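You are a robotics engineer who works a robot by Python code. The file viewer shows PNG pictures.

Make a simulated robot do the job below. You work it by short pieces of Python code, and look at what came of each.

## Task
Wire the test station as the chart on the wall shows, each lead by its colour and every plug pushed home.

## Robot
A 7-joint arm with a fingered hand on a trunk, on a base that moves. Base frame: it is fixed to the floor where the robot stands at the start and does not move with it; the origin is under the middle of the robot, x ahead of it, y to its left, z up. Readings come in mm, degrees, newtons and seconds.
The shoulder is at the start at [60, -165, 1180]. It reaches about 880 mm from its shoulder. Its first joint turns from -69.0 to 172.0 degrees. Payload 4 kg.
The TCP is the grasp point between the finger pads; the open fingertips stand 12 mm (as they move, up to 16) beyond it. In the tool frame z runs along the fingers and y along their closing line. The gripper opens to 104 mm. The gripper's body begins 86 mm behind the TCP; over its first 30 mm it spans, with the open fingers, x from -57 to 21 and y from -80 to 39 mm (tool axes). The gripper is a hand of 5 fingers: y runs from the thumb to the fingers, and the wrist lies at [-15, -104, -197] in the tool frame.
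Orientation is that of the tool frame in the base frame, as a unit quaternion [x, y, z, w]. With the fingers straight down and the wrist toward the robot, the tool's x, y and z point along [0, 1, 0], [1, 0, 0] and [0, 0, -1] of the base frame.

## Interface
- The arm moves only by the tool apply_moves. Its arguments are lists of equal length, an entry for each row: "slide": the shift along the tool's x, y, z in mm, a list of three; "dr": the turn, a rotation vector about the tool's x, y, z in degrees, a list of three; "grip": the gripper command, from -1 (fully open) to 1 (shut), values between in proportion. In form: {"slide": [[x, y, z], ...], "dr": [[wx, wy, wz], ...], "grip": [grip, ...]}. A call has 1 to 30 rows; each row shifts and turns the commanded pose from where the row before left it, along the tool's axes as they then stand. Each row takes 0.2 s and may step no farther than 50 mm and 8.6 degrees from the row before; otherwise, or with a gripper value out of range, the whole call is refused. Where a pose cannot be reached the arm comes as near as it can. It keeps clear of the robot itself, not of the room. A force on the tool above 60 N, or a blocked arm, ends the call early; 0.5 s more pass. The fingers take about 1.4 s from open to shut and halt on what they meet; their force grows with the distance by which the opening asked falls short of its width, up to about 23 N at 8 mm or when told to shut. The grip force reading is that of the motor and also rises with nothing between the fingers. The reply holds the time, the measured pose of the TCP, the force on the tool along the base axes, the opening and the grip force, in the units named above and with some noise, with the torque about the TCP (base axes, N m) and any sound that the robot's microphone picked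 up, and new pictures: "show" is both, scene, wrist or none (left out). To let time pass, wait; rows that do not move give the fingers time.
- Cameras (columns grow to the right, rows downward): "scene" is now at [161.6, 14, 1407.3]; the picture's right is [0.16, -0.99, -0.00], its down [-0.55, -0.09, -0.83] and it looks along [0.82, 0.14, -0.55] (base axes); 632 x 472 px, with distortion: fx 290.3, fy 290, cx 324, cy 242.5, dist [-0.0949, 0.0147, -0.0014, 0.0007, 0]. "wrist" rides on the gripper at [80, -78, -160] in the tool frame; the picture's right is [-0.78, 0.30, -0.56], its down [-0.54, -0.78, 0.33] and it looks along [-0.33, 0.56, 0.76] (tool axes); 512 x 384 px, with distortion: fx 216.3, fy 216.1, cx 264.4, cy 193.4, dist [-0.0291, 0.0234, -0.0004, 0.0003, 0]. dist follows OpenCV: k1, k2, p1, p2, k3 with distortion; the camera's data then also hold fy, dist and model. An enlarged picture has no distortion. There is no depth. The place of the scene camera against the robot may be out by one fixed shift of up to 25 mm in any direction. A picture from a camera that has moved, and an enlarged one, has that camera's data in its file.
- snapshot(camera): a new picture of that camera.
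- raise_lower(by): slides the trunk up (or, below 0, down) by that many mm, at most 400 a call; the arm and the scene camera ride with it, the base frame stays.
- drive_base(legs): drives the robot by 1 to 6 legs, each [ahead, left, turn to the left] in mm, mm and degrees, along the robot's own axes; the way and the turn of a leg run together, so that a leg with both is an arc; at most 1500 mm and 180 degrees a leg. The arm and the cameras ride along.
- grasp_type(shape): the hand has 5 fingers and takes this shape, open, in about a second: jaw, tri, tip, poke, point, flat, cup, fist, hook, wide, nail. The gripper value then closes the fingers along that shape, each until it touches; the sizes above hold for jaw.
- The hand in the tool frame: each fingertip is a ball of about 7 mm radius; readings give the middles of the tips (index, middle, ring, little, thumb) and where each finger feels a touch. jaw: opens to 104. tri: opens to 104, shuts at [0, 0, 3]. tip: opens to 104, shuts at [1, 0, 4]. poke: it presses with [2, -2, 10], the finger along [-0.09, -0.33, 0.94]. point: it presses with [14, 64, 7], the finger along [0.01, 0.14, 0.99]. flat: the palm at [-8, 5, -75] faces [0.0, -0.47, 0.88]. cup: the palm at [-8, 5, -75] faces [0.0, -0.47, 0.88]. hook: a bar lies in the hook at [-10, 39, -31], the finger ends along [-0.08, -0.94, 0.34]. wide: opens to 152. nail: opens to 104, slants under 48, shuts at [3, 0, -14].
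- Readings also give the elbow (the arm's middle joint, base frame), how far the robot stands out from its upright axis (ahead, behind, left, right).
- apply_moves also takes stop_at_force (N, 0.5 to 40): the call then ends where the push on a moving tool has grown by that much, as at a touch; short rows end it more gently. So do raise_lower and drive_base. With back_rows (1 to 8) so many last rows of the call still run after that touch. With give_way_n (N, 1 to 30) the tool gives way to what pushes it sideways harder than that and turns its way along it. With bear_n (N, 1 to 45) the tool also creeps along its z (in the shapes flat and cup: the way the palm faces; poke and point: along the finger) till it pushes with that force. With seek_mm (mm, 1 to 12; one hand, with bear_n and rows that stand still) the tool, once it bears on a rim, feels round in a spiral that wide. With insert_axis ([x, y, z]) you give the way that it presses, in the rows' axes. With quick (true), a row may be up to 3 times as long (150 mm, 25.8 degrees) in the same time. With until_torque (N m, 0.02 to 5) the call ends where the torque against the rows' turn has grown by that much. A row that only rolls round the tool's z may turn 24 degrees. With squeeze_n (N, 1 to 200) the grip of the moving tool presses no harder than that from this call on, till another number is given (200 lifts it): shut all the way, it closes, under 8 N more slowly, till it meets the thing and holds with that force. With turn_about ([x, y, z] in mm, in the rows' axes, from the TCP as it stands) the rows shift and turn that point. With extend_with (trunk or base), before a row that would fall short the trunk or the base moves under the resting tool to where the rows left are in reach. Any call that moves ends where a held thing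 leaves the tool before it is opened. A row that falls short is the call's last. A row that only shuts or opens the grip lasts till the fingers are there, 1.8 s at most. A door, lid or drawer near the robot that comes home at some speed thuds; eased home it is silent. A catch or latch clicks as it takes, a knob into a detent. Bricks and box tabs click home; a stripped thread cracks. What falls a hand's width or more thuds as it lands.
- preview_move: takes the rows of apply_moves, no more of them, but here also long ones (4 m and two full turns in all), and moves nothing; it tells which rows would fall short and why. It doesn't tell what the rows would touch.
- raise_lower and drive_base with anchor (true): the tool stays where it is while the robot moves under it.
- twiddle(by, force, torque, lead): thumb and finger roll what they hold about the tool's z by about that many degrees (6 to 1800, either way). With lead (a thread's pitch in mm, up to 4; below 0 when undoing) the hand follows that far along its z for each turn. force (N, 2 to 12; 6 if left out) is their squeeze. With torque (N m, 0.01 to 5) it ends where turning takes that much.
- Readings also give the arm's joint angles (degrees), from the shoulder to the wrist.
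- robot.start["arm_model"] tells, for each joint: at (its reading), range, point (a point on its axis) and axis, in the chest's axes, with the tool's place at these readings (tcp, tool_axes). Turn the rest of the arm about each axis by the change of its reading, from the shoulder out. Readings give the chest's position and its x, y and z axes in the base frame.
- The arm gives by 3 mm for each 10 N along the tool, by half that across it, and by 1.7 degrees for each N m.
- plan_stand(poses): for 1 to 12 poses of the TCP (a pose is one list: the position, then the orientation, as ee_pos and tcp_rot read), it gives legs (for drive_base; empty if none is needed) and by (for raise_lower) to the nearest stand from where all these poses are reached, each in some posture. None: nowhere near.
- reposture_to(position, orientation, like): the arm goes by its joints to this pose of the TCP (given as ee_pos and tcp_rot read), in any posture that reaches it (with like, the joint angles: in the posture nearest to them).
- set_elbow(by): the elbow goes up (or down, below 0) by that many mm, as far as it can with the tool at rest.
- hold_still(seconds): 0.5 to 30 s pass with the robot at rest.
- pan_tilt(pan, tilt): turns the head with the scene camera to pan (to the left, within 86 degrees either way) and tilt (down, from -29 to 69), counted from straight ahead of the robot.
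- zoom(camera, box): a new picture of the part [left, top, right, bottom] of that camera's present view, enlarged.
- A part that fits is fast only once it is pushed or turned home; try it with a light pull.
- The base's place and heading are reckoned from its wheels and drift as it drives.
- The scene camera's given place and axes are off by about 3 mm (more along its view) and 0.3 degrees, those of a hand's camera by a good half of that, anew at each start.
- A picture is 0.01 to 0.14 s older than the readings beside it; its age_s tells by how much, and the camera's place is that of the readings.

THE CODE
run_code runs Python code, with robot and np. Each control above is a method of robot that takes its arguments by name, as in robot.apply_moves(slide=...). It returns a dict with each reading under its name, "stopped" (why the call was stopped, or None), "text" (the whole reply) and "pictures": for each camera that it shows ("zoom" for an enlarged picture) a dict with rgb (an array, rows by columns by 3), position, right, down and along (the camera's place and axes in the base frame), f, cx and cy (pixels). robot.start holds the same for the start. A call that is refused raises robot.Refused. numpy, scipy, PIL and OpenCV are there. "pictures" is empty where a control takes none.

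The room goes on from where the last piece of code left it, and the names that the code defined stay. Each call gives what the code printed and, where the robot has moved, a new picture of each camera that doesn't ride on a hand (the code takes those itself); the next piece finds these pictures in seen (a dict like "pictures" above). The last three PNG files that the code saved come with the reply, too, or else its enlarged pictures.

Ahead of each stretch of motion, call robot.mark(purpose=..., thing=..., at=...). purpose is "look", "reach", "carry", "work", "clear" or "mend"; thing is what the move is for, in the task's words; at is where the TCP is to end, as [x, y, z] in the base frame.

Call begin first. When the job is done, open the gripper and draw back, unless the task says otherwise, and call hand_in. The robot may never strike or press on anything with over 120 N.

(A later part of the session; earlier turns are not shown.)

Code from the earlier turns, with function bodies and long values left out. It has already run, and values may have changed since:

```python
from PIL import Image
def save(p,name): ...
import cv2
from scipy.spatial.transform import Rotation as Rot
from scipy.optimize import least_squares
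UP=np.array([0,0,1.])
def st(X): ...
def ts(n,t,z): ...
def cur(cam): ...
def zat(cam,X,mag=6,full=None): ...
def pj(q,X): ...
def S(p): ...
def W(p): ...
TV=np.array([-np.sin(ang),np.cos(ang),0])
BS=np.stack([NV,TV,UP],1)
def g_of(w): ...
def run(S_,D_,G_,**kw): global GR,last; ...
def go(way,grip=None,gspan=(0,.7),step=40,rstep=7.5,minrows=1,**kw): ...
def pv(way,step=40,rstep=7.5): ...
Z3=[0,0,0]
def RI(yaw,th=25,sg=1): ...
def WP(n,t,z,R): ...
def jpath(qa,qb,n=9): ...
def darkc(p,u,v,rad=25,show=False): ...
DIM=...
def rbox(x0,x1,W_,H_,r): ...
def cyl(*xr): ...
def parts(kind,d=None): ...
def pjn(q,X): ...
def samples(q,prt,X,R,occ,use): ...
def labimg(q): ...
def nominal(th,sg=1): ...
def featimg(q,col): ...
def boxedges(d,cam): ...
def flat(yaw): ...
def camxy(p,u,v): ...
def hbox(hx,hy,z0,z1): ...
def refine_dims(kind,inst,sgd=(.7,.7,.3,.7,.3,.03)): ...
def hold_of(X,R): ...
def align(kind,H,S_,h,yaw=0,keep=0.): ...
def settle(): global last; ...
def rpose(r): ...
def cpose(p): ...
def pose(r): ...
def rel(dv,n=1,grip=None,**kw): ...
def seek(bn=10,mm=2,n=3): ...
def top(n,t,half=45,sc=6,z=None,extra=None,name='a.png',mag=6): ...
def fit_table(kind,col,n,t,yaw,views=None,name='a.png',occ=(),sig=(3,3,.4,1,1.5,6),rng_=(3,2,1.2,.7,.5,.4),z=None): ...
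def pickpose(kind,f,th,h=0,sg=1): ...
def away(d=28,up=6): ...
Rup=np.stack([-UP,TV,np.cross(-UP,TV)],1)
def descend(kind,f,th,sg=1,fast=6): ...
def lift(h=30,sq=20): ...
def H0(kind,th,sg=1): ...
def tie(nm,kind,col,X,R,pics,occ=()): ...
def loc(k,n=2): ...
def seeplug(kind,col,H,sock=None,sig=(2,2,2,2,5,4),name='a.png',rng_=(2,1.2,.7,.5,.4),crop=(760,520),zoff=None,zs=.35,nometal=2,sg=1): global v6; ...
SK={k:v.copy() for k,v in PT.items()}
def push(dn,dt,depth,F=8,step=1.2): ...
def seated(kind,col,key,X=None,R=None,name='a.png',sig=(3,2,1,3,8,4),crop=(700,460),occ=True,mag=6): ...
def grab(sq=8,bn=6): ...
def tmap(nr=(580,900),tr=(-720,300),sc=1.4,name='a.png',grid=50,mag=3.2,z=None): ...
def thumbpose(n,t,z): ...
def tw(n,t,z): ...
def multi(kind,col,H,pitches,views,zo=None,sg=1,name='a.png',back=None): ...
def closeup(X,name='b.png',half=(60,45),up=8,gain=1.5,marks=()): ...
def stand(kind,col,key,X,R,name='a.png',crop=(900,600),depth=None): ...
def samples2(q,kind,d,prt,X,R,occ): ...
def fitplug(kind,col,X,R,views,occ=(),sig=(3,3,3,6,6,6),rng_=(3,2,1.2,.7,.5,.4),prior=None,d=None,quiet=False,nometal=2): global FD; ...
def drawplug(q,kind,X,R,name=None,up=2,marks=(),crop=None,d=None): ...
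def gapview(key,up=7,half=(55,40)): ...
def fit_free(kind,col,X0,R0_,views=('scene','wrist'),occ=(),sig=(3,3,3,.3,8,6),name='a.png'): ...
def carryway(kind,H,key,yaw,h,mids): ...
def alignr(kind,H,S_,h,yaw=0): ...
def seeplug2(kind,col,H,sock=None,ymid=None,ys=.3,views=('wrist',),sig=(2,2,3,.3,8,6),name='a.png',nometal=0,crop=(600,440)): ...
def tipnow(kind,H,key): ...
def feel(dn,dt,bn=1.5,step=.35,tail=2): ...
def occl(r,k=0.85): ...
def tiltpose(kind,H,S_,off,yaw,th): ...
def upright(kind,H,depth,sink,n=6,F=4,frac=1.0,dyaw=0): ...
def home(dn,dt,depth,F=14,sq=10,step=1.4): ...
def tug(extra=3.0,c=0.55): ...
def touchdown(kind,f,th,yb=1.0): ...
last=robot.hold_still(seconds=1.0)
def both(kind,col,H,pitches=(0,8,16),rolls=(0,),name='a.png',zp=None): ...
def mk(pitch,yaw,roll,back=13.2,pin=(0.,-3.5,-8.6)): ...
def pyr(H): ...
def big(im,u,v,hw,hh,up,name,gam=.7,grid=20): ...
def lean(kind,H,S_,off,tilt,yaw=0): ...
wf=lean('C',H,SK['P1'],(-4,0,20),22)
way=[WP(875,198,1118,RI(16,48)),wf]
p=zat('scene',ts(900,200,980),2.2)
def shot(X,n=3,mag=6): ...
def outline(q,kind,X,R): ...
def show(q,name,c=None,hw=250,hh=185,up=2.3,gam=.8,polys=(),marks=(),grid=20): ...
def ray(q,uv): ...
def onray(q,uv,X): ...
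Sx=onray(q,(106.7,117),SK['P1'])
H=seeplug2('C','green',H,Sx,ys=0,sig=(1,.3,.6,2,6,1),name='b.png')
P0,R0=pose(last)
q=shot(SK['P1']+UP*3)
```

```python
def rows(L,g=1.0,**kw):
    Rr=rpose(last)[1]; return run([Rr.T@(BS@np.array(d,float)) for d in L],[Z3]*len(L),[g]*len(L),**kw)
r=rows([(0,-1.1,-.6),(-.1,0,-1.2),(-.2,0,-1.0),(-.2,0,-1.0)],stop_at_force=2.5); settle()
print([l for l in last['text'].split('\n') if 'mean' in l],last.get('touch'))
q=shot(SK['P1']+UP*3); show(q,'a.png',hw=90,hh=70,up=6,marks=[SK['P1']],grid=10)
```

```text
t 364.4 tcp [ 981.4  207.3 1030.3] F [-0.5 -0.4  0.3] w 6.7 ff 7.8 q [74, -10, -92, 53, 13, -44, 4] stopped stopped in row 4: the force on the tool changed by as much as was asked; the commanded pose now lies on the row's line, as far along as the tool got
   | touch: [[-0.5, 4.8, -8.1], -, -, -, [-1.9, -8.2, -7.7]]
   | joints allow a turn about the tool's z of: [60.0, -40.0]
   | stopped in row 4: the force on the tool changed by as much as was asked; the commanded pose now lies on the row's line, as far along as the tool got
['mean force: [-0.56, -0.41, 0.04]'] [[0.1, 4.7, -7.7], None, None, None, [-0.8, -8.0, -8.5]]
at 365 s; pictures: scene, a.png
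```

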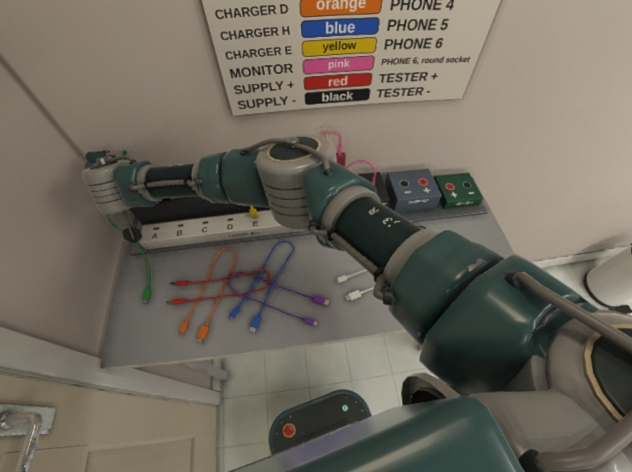

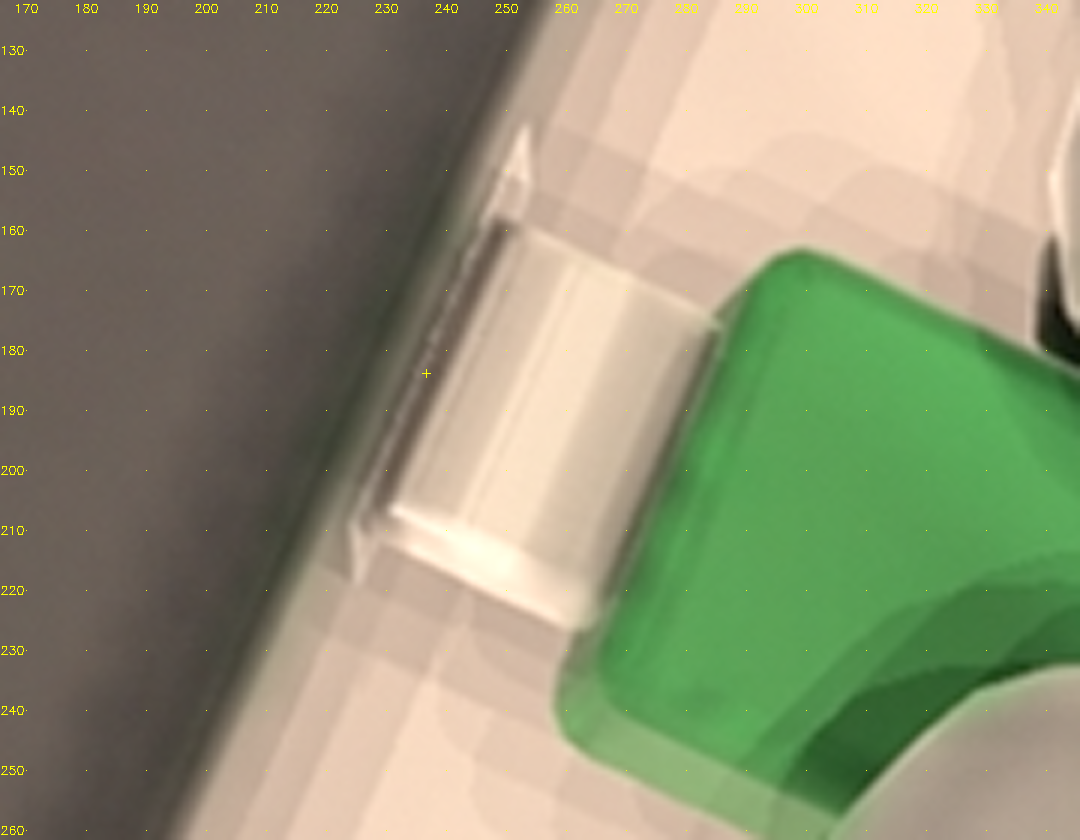

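```python
def upright2(kind,H,depth,sink,shift=(0,0),n=6,F=4,frac=1.0,pw=1.3):
    P,Rh=pose(last); c=P+Rh@(H[0]+H[1][:,0]*(DIM[kind]['l']-depth))
    Rt=align(kind,H,c,0,0)[1] if kind in 'AC' else None
    if Rt is None:
        ax=Rh@H[1][:,0]; rv=np.cross(ax,-UP); rv=rv/np.linalg.norm(rv)*np.arccos(-ax[2])
    else: rv=Rot.from_matrix(Rt@Rh.T).as_rotvec()
    rv=rv*frac; print('turn',np.degrees(BS.T@rv)); PP=[P];RR=[Rh]; sh=BS@np.array([*shift,0.])
    for i in range(1,n+1):
        Q=Rot.from_rotvec(rv*min(i/(n-1),1)).as_matrix(); PP.append(c+Q@(P-c)+sh-UP*sink*(i/n)**pw); RR.append(Q@Rh)
    S_=[RR[i].T@(PP[i+1]-PP[i]) for i in range(n)]; D_=[np.degrees(Rot.from_matrix(RR[i].T@RR[i+1]).as_rotvec()) for i in range(n)]
    return run(S_,D_,[1]*n,**({'stop_at_force':F} if F else {}))
Hm=mk(12.5,1.5,-7.5,back=13.2+.3,pin=(-0.2,-3.4,-6.8)); print(Hm[0],H[0])
r=upright2('C',Hm,0.3,4.0,shift=(0,0.35),F=4.5); settle()
print([l for l in last['text'].split('\n') if 'mean' in l],last.get('touch'))
H=seeplug2('C','green',Hm,SK['P1'],ys=0,sig=(1,.3,.6,2,6,1),name='b.png',nometal=99)
q=shot(SK['P1']+UP*6); show(q,'a.png',hw=130,hh=100,up=4.3,marks=[SK['P1']],grid=10)
```

```text
[13.  -3.  -3.9] [12.9 -2.7 -3.8]
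turn [ -1.  -17.5   0.6]
t 366.7 tcp [ 976.2  207.2 1031.8] F [-0.6 -1.3 -0.9] w 5.7 ff 8.2 q [68, -10, -95, 54, -14, -48, 14] stopped stopped in row 6: the force on the tool changed by as much as was asked; the commanded pose now lies on the row's line, as far along as the tool got
   | touch: [[-0.8, 4.8, -6.8], -, -, -, [-1.4, -6.3, -7.0]]
   | joints allow a turn about the tool's z of: [50.0, -50.0]
   | stopped in row 6: the force on the tool changed by as much as was asked; the commanded pose now lies on the row's line, as far along as the tool got
['mean force: [-0.46, -0.22, -0.14]'] [[-0.1, 4.5, -7.0], None, None, None, [-0.7, -6.4, -6.8]]
fit d [-2.2 -0.1  0.4  0.5  4.2 -0.9] n 64 med 0.44 px
in tool [10.7 -3.1 -3.9] at pinch [-0.4 -3.1 -5.6] axis [56.7  0.1  8.4] tip in tool [17.  -3.1 -3. ] | tip [ 969.   204.7 1016. ] axis n,t deg [-4.4 -1.1] ('tip-socket', array([-0.3, -0. ,  0.5]))
at 367 s; pictures: scene, b.png, a.png
```

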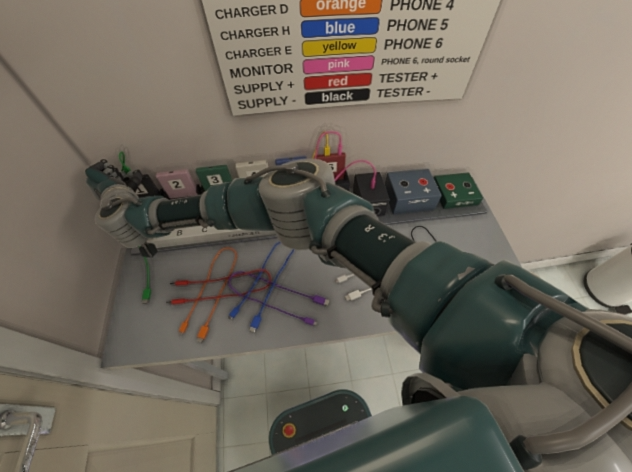

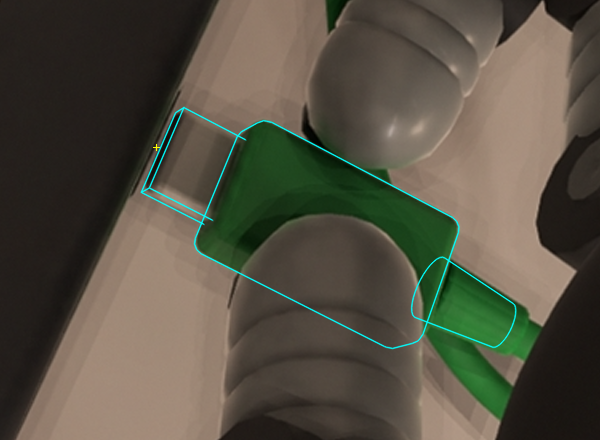

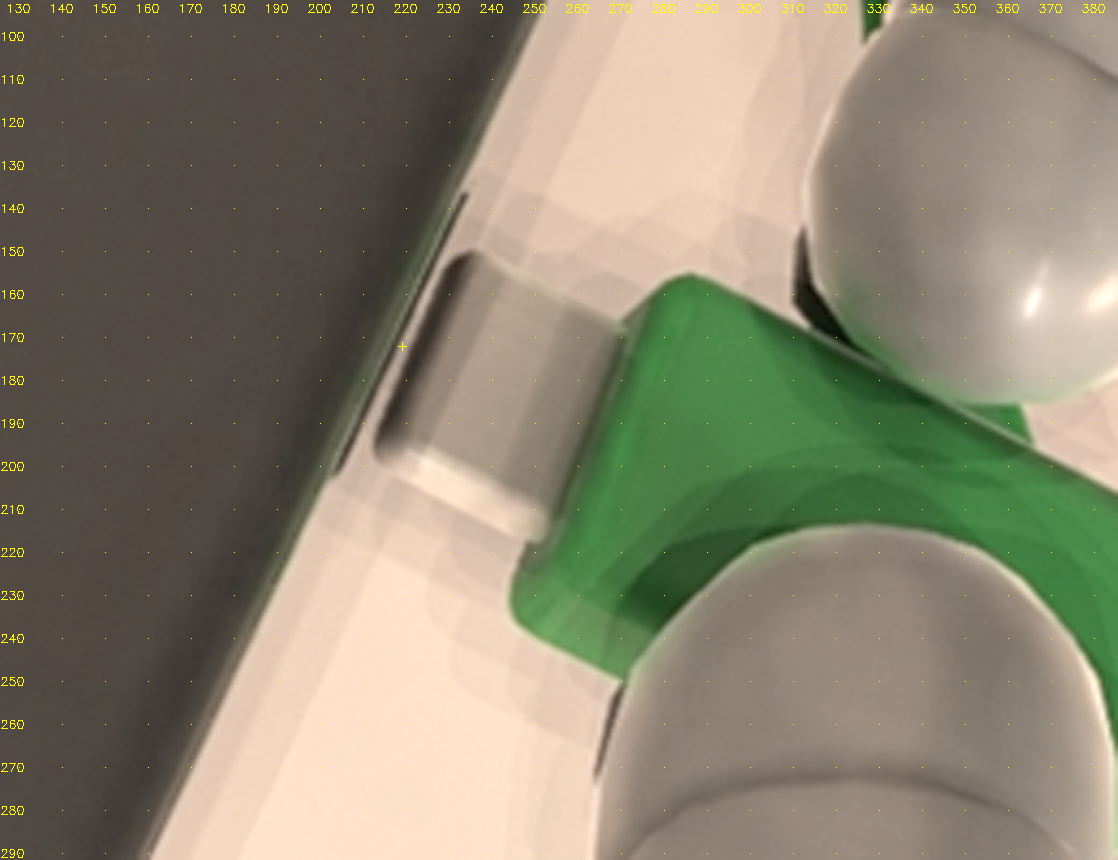

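```python
def sshot(X,n=4,mag=6):
    q=S(zat('scene',X,mag)); im=np.asarray(q['rgb']).astype(np.float32)
    for i in range(n-1): im+=np.asarray(zat('scene',X,mag)['rgb'])
    q=dict(q); q['rgb']=(im/n); return q
qs=sshot(SK['P1']); show(qs,'a.png',c=pj(qs,SK['P1']),hw=130,hh=100,up=4.3,marks=[SK['P1']])
q=shot(SK['P1']-UP*10,mag=2.5); show(q,'b.png',marks=[SK['P1']],up=2,grid=0)
print(st(q['position']-SK['P1']))
```

```text
[-174.7  -56.1  -25.2]
at 367 s; pictures: a.png, b.png
```

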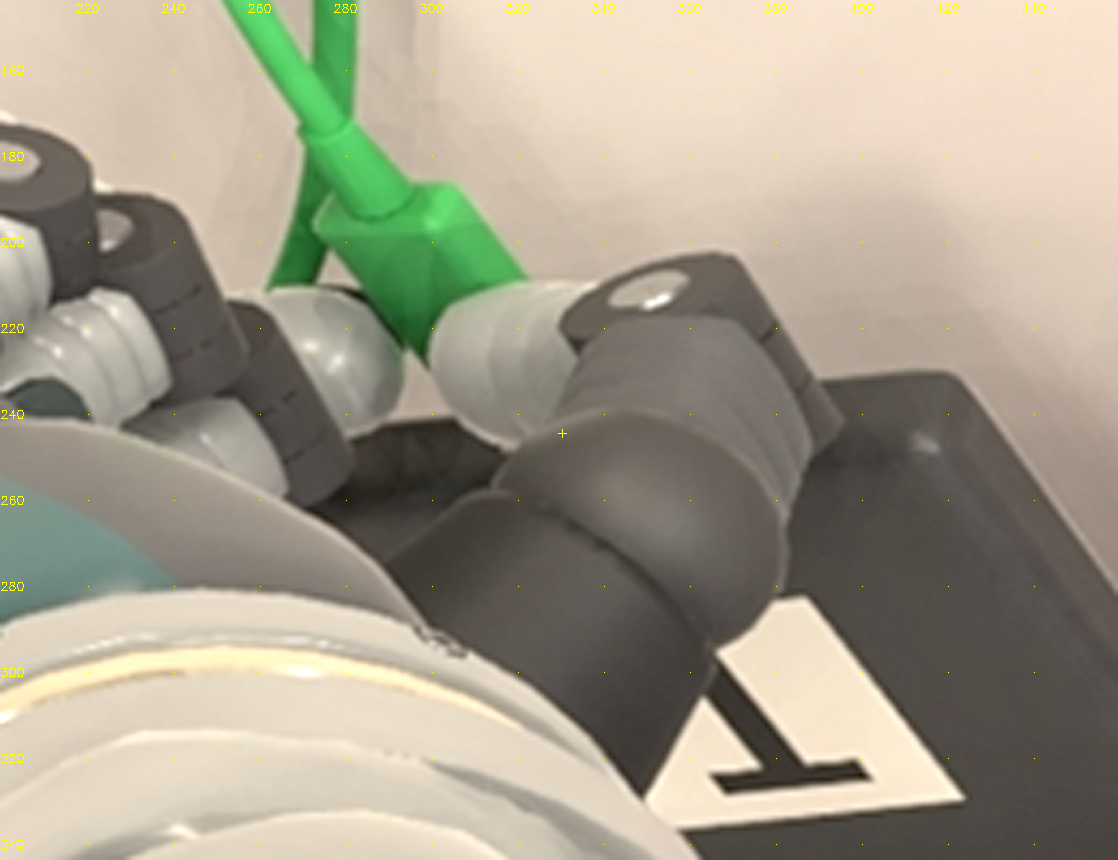

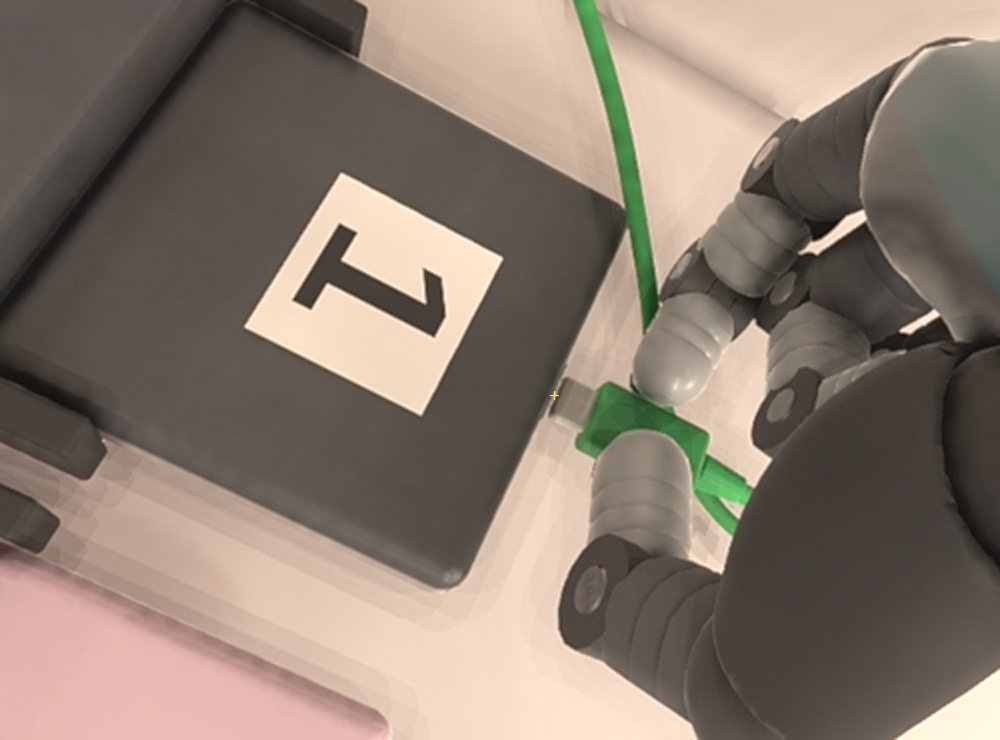

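```python
r=rows([(-1.15,0.1,0.1),(0,0,-.9),(0,0,-.9),(0,0,-.9),(0,0,-.9)],stop_at_force=2.5,squeeze_n=7); settle()
print([l for l in last['text'].split('\n') if 'mean' in l],last.get('touch'),last['gripper_width'])
q=shot(SK['P1']+UP*6); show(q,'a.png',hw=130,hh=100,up=4.3,marks=[SK['P1']],grid=10)
```

```text
t 368.8 tcp [ 974.4  207.4 1030.1] F [-0.9 -0.7  0.9] w 5.6 ff 6.9 q [66, -10, -91, 54, -17, -48, 12] stopped stopped in row 5: the force on the tool changed by as much as was asked; the commanded pose now lies on the row's line, as far along as the tool got
   | touch: [[-1.1, 4.9, -6.9], -, -, -, [-0.8, -6.9, -6.7]]
   | joints allow a turn about the tool's z of: [50.0, -50.0]
   | stopped in row 5: the force on the tool changed by as much as was asked; the commanded pose now lies on the row's line, as far along as the tool got
['mean force: [-0.08, -0.71, -0.13]'] [[-1.1, 5.5, -7.3], None, None, None, [-1.0, -7.1, -7.1]] 5.6
at 369 s; pictures: scene, a.png
```

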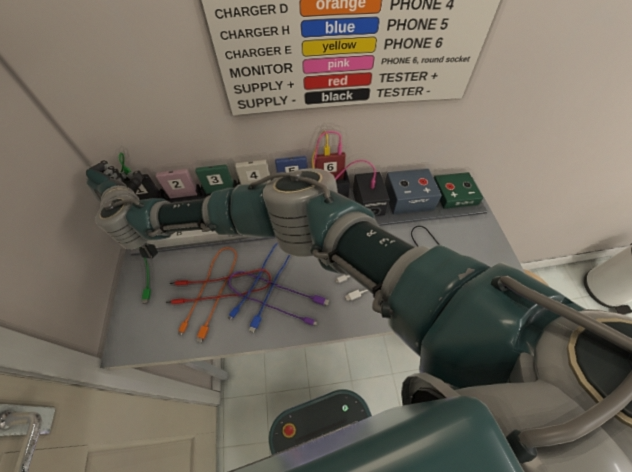

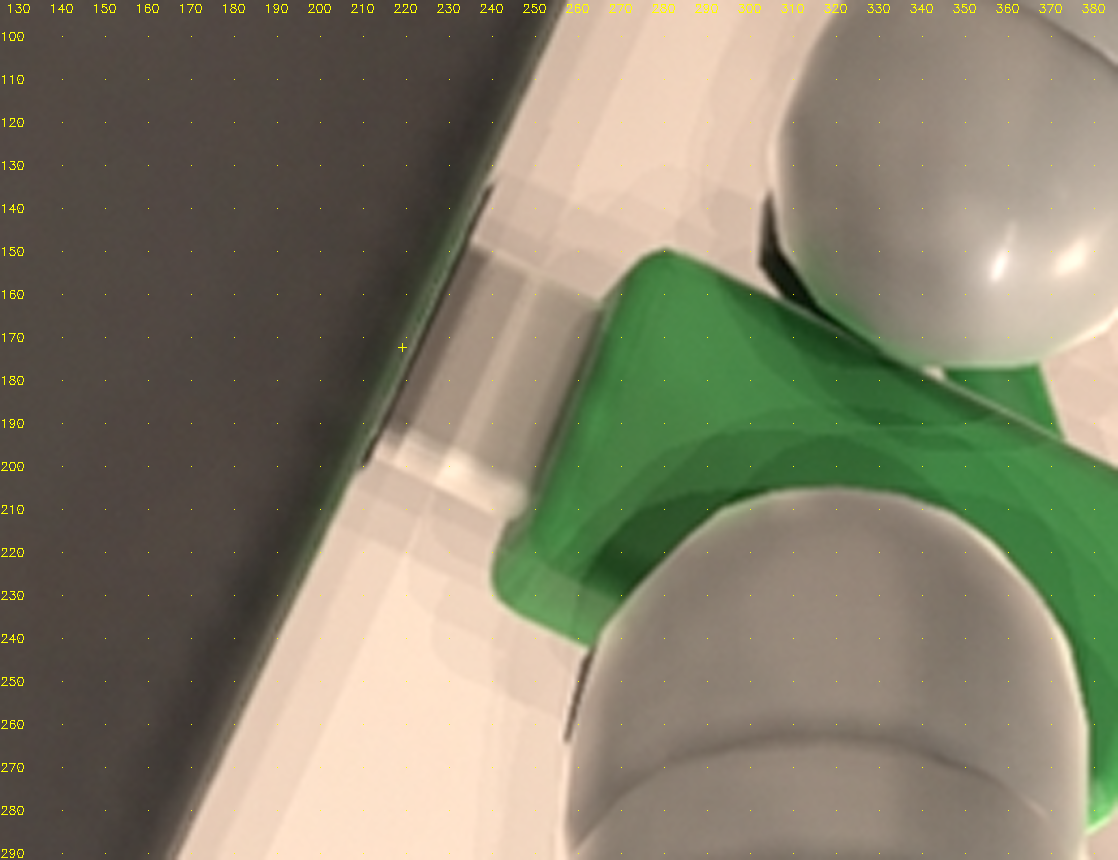

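```python
Hs=both('C','green',H,pitches=(-4,6),rolls=(-6,6),zp=(-0.5,-3.2,-5.6))
P0,R0=pose(last)
for h_ in Hs:
    A=BS.T@R0@h_[1]*57.3; print('axis n,t',A[:2,0],'yaw',-A[0,1],'tip',st(P0+R0@(h_[0]+h_[1][:,0]*6.4)-SK['P1']))
q=shot(SK['P1']+UP*15,n=5); show(q,'b.png',hw=130,hh=100,up=4.3,grid=10,gam=.6)
qs=sshot(SK['P1']+UP*20,n=6); show(qs,'c.png',c=pj(qs,SK['P1']+UP*28),hw=50,hh=40,up=10,grid=10)
```

```text
fit d [ 0.  -0.  -0.1 -0.9  0.4 -0. ] n 154 med 0.45 px
-4 -6 [ 9.3 -3.  -3.1] pitch,yaw,roll [  7.1  -2.5 -14.7] scene shift [-2.1 -1.6 -1. ]
fit d [-0.   0.1  0.2  0.4 -0.7  0.4] n 172 med 0.33 px
-4 6 [ 9.1 -2.4 -2. ] pitch,yaw,roll [14.6  1.6  4.5] scene shift [ 1.   1.1 -0.4]
fit d [-0.   0.   0.2  1.6 -1.2  0.2] n 173 med 0.38 px
6 -6 [ 9.7 -3.4 -4. ] pitch,yaw,roll [  6.3  -2.8 -14.8] scene shift [-1.2 -0.8  2.7]
fit d [-0.   0.   0.1 -0.7 -0.1  0. ] n 174 med 0.39 px
6 6 [ 9.9 -3.7 -4.5] pitch,yaw,roll [  6.   -2.9 -14.1] scene shift [-0.8 -0.3  1.6]
axis n,t [-6.1 -3.5] yaw 7.346911648577771 tip [-1.1 -0.1 -0.1]
axis n,t [ 1.9 -0.4] yaw -11.877877112738025 tip [ 1.   0.7 -0.2]
axis n,t [-6.9 -3.6] yaw 7.456570548033954 tip [-2.1 -0.4 -0.2]
axis n,t [-7.2 -3.7] yaw 6.811916498164956 tip [-2.8 -0.6 -0.3]
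at 369 s; pictures: a.png, b.png, c.png
```

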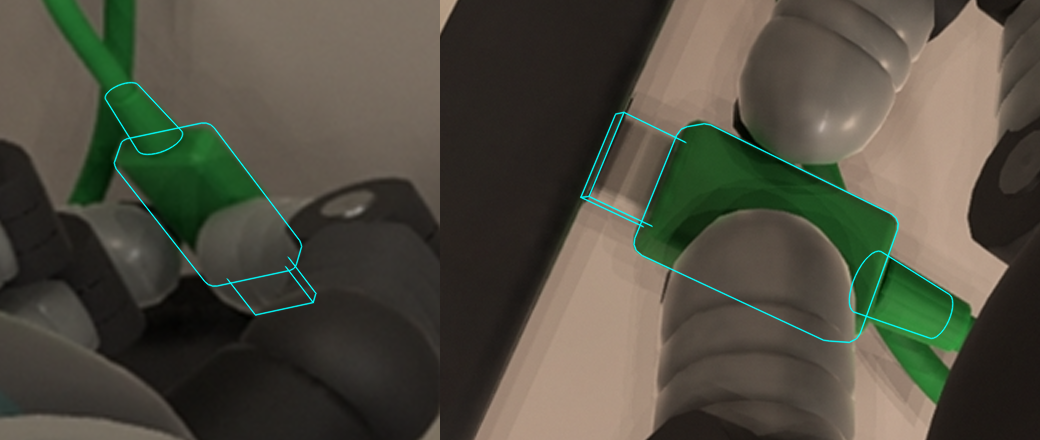

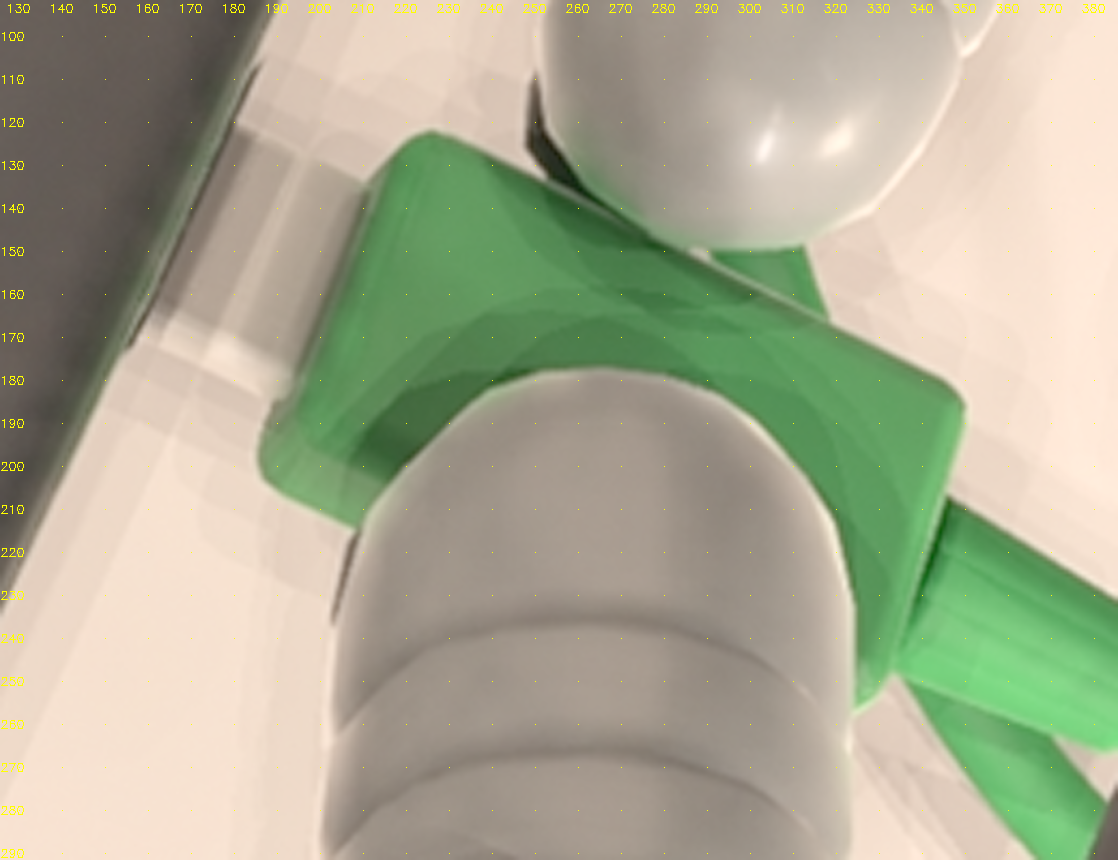

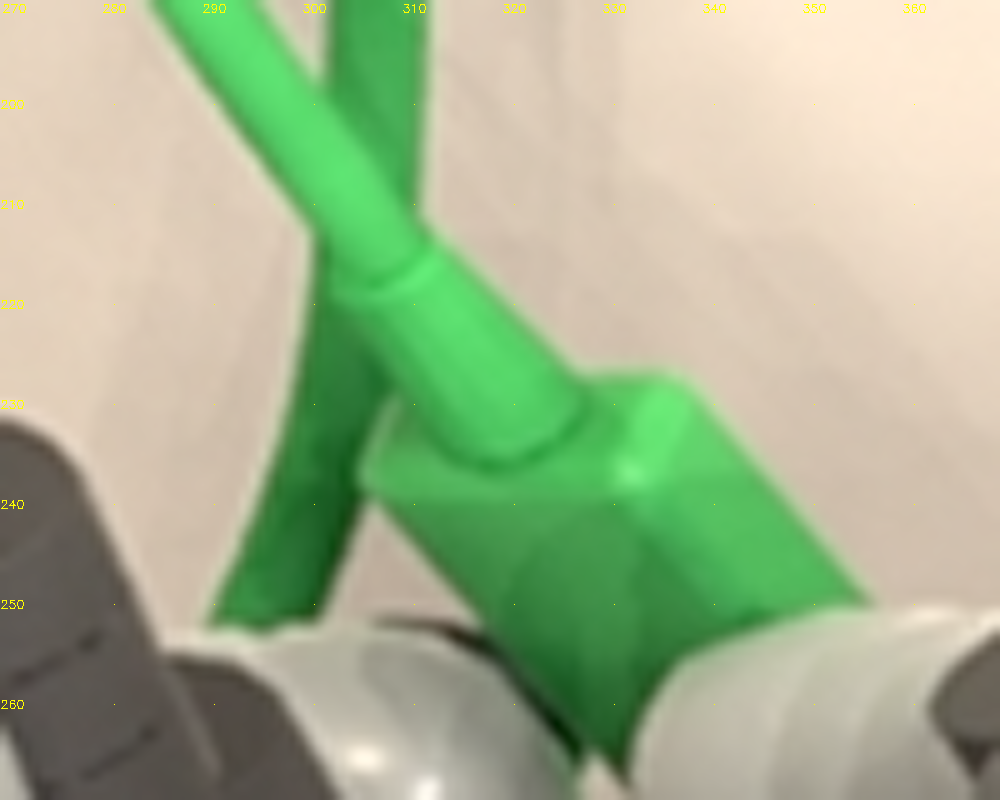

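```python
def linefit(lines,R0):
    ns=[]
    for q_,a_,b_,ax,w in lines:
        n_=np.cross(ray(q_,a_)[1],ray(q_,b_)[1]); ns.append((n_/np.linalg.norm(n_),ax,w))
    def res(x):
        R=Rot.from_rotvec(np.radians(x)).as_matrix()@R0; return np.array([57.3*(n_@R[:,ax])/w for n_,ax,w in ns])
    f=least_squares(res,np.zeros(3)); R=Rot.from_rotvec(np.radians(f.x)).as_matrix()@R0; A=BS.T@R*57.3
    print('axis n,t',A[:2,0],'yaw %.1f'%-A[0,1],'res',f.fun,'sd',np.sqrt(np.diag(np.linalg.inv(f.jac.T@f.jac)))); return R
Rq=linefit([(qs,(306,239),(331,239.5),1,2),(qs,(305.5,239),(322,257),0,1.5),(qs,(338.5,228.5),(355.5,249.5),0,1.5),(qs,(332,237),(335,229),2,6),
 (q,(232,123.5),(345,180),0,.4),(q,(349.5,190),(332,249),1,.7),(q,(212.5,134),(196,181),1,1)],Rup)
print(pyr((None,pose(last)[1].T@Rq)))
print(pjn(qs,np.array([SK['P1']+TV*20,SK['P1']-TV*20])))
```

```text
axis n,t [ 0.4 -0.8] yaw -10.1 res [ 0.1  1.3 -0.2  1.   0.5  0.3 -1.2] sd [1.  1.2 2.1]
[13.2  1.   2.6]
[[310.4 284. ]
 [407.4 274.6]]
at 369 s; pictures: none, as the robot has not moved
```

```python
H=mk(13.2,1.0,2.6,back=9.9,pin=(-0.5,-3.1,-5.3))
r=upright2('C',H,0.5,3.5,n=6,F=3.0,pw=2.5); settle()
print([l for l in last['text'].split('\n') if 'mean' in l],last.get('touch'),last['gripper_width'])
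q=shot(SK['P1']+UP*6); show(q,'a.png',hw=130,hh=100,up=4.3,marks=[SK['P1']],grid=10)
```

```text
turn [ 0.8  0.5 10.1]
t 371.0 tcp [ 973.2  208.4 1025.9] F [ 0.5 -0.4  0.9] w 6.5 ff 2.7 q [66, -4, -92, 60, -18, -37, 13] stopped None
   | touch: [[0.3, 5.6, -8.4], -, -, -, [0.2, -8.3, -8.0]]
   | joints allow a turn about the tool's z of: [60.0, -70.0]
['mean force: [-0.05, 0.1, 0.52]'] [[-1.3, 4.2, -7.5], None, None, None, [-0.3, -8.5, -7.9]] 6.4
at 372 s; pictures: scene, a.png
```

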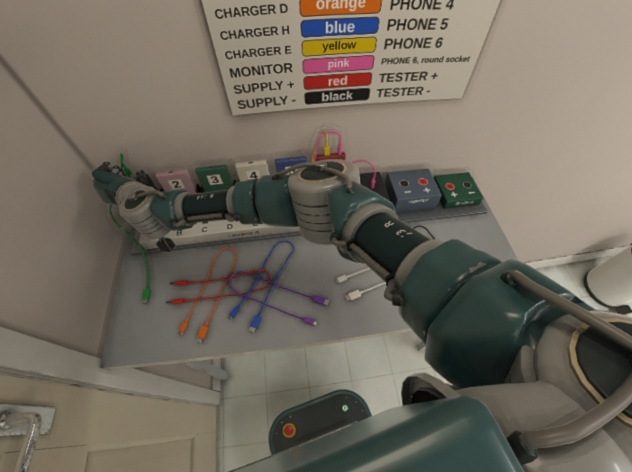

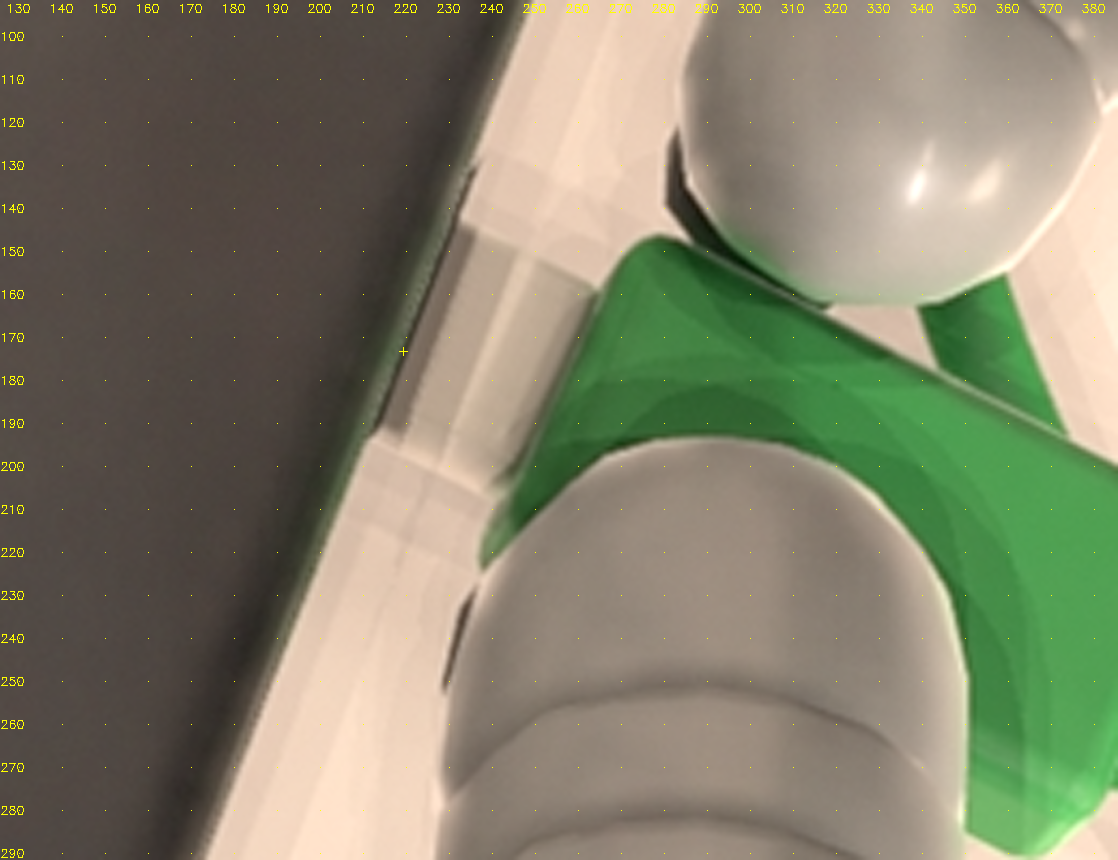

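```python
print(last['finger_force'],last['gripper_width'],last['fingertips'][0],last['fingertips'][4])
q=shot(SK['P1']+UP*15,n=4); show(q,'b.png',hw=150,hh=110,up=3.8,grid=10,gam=.6)
qs=sshot(SK['P1']+UP*5-TV*45,n=6); show(qs,'a.png',hw=300,hh=120,up=2.2,grid=20,marks=[SK['P1'],SK['P2']])
show(qs,'c.png',c=pj(qs,SK['P1']+UP*28),hw=50,hh=40,up=10,grid=10)
```

```text
3.2 6.4 [3.1, 9.1, -12.0] [2.9, -13.1, -14.6]
at 372 s; pictures: b.png, a.png, c.png
```

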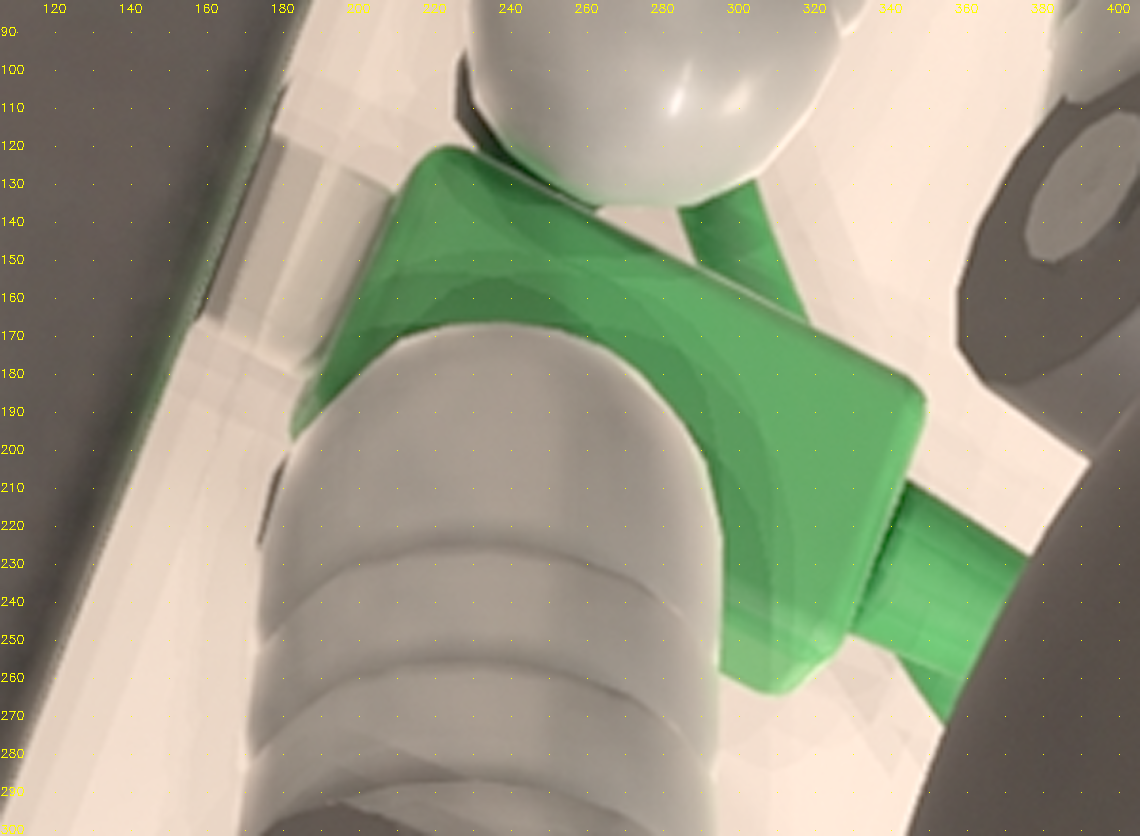

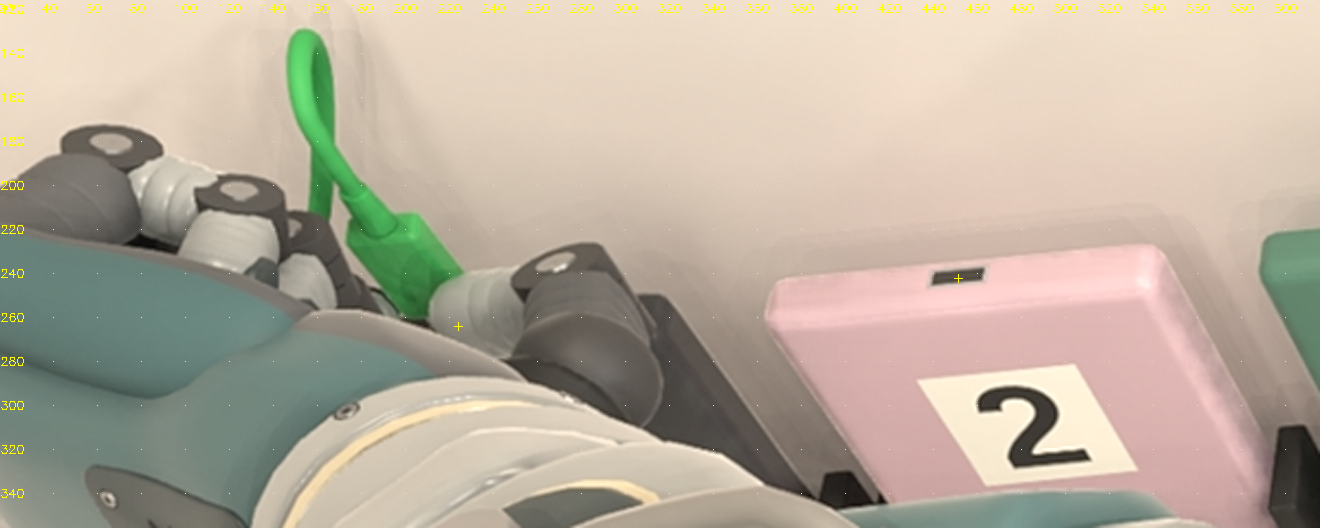

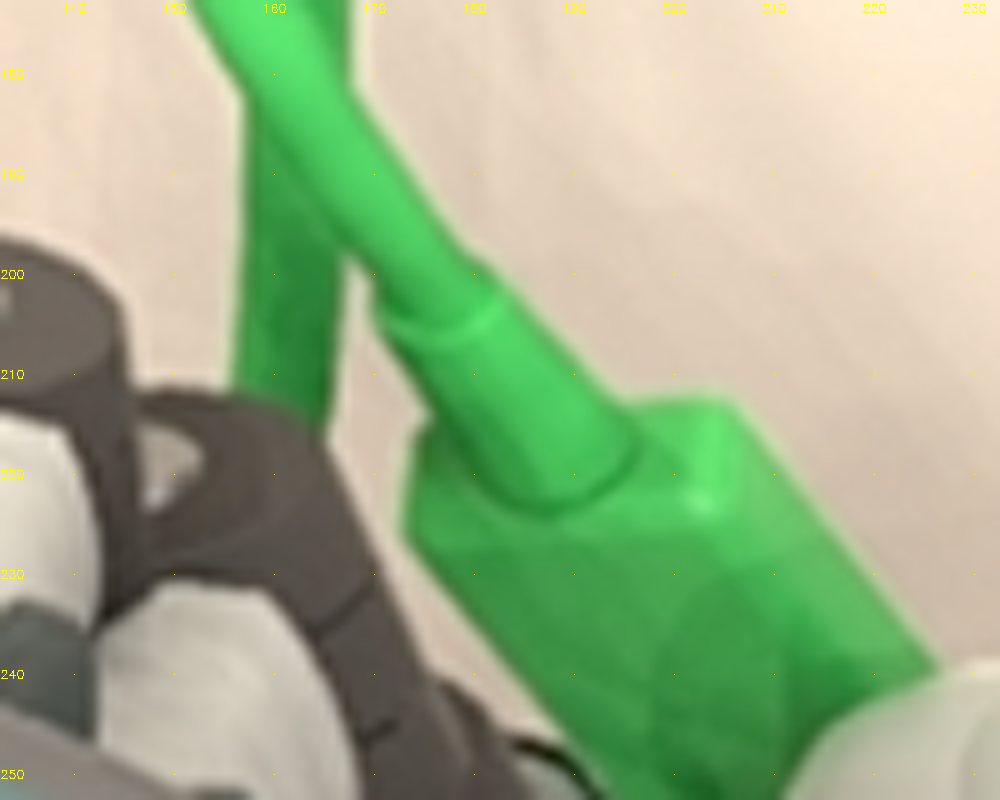

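```python
Rq=linefit([(qs,(177,228.5),(201,226.3),1,2),(qs,(174,228),(194,252),0,1.5),(qs,(207,214.5),(226,239),0,1.5),(qs,(203,223),(204,215),2,6),
 (q,(230,121),(345,181),0,.4),(q,(348,193),(327,250),1,.7),(q,(210,132),(190,176),1,1.2)],Rup)
def onz(q,uv,z):
    o,d=ray(q,uv); return o+d*(z-o[2])/d[2]
S1=onz(qs,pj(qs,SK['P1'])+[0,-1.1],SK['P1'][2]); print('slot',st(S1))
for dz in (0,-.5):
    Xr=onz(qs,(188.5,218.7),SK['P1'][2]+28.1+dz); print('rear-slot',st(Xr-S1),'tip-slot',st(Xr+Rq[:,0]*28.1-S1))
P0,R0=pose(last); print(pyr((None,R0.T@Rq)))
Hn=(np.array([6.0,-3.0,-4.6]),R0.T@Rq)
Hn=seeplug2('C','green',Hn,SK['P1'],ys=0,sig=(2,.5,1,1,1,1),name='b.png',nometal=99)
Xn=P0+R0@Hn[0]; Rn=R0@Hn[1]; show(qs,'c.png',c=pj(qs,SK['P1']+UP*20),hw=70,hh=55,up=7,grid=10,polys=outline(qs,'C',Xn,Rn),marks=[S1])
```

```text
axis n,t [4.1 3.8] yaw 3.8 res [-0.   0.7  0.3  0.2  0.3 -0.1  0. ] sd [1.1 1.3 2.3]
slot [ 969.9  204.9 1015.4]
rear-slot [-4.4 -3.2 28.1] tip-slot [-2.4 -1.3  0.1]
rear-slot [-3.8 -2.8 27.6] tip-slot [-1.8 -0.9 -0.4]
[17.6  4.4 -0.8]
fit d [ 0.6 -0.3  0.2 -0.  -0.3 -0.1] n 46 med 0.36 px
in tool [ 6.5 -3.2 -4.2] at pinch [-0.8 -3.8 -6.6] axis [54.4  4.3 17.5] tip in tool [12.6 -2.7 -2.3] | tip [ 968.3  205.2 1014.1] axis n,t deg [4.4 3.7] ('tip-socket', array([-1. ,  0.4, -1.3]))
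at 372 s; pictures: b.png, c.png
```

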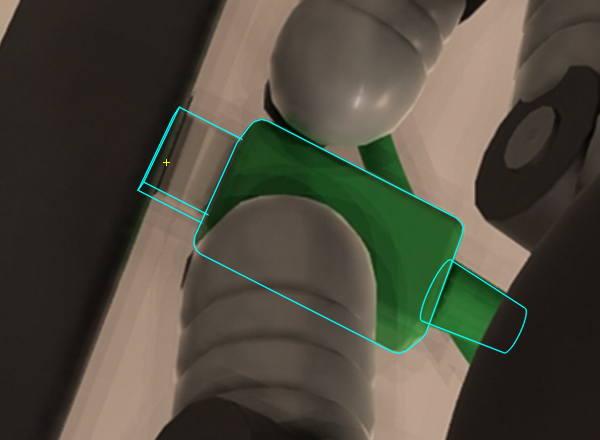

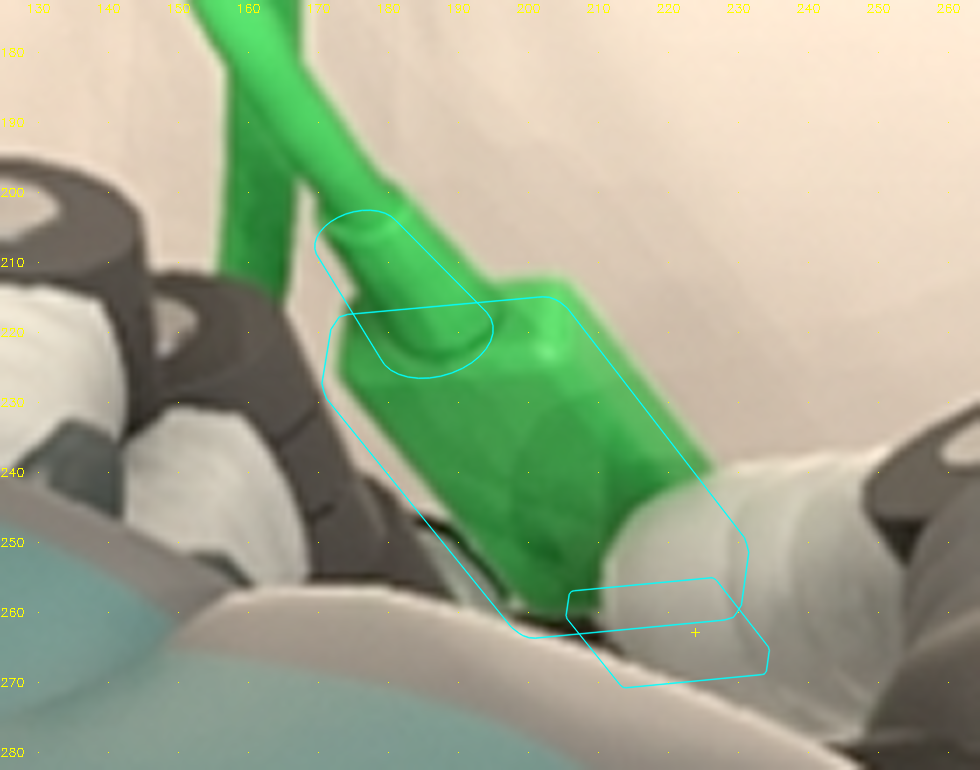

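```python
tipW=Xn+Rn[:,0]*6.4
d=tipW+UP*(6.4+14.5)-(P0+R0@np.array([-0.2,-3.5,-10.3])); print(st(d))
robot.mark(purpose='mend',thing='deeper grip on green small plug in Phone 1',at=(P0+d).tolist())
dl=d.copy(); dl[2]=0; dv=d-dl
r=run([R0.T@(dl*.25),R0.T@(dl*.55+dv*.35),R0.T@(dl*.2+dv*.65),Z3],[Z3]*4,[g_of(10.8),g_of(10.8),g_of(10.8),1.0],squeeze_n=7); settle()
print([l for l in last['text'].split('\n') if 'mean' in l],last.get('touch'),last['gripper_width'],last['finger_force'])
q=shot(SK['P1']+UP*15,n=4); show(q,'b.png',hw=150,hh=110,up=3.8,grid=10,gam=.6)
qs=sshot(SK['P1']+UP*5-TV*45,n=6); show(qs,'c.png',c=pj(qs,SK['P1']+UP*28),hw=50,hh=40,up=10,grid=10)
```

```text
[4.8 0.8 6.6]
t 373.6 tcp [ 979.2  208.4 1032.3] F [-0.7  0.8  1.3] w 7.3 ff 7.2 q [67, -4, -92, 59, -18, -37, 12] stopped None
   | touch: [[1.1, 5.7, -8.6], -, -, -, [-1.6, -6.7, -7.2]]
   | joints allow a turn about the tool's z of: [60.0, -70.0]
['mean force: [-0.25, 0.17, 0.8]'] [[-0.3, 4.7, -7.2], None, None, None, [-0.9, -7.0, -6.8]] 6.9 6.7
at 374 s; pictures: scene, b.png, c.png
```

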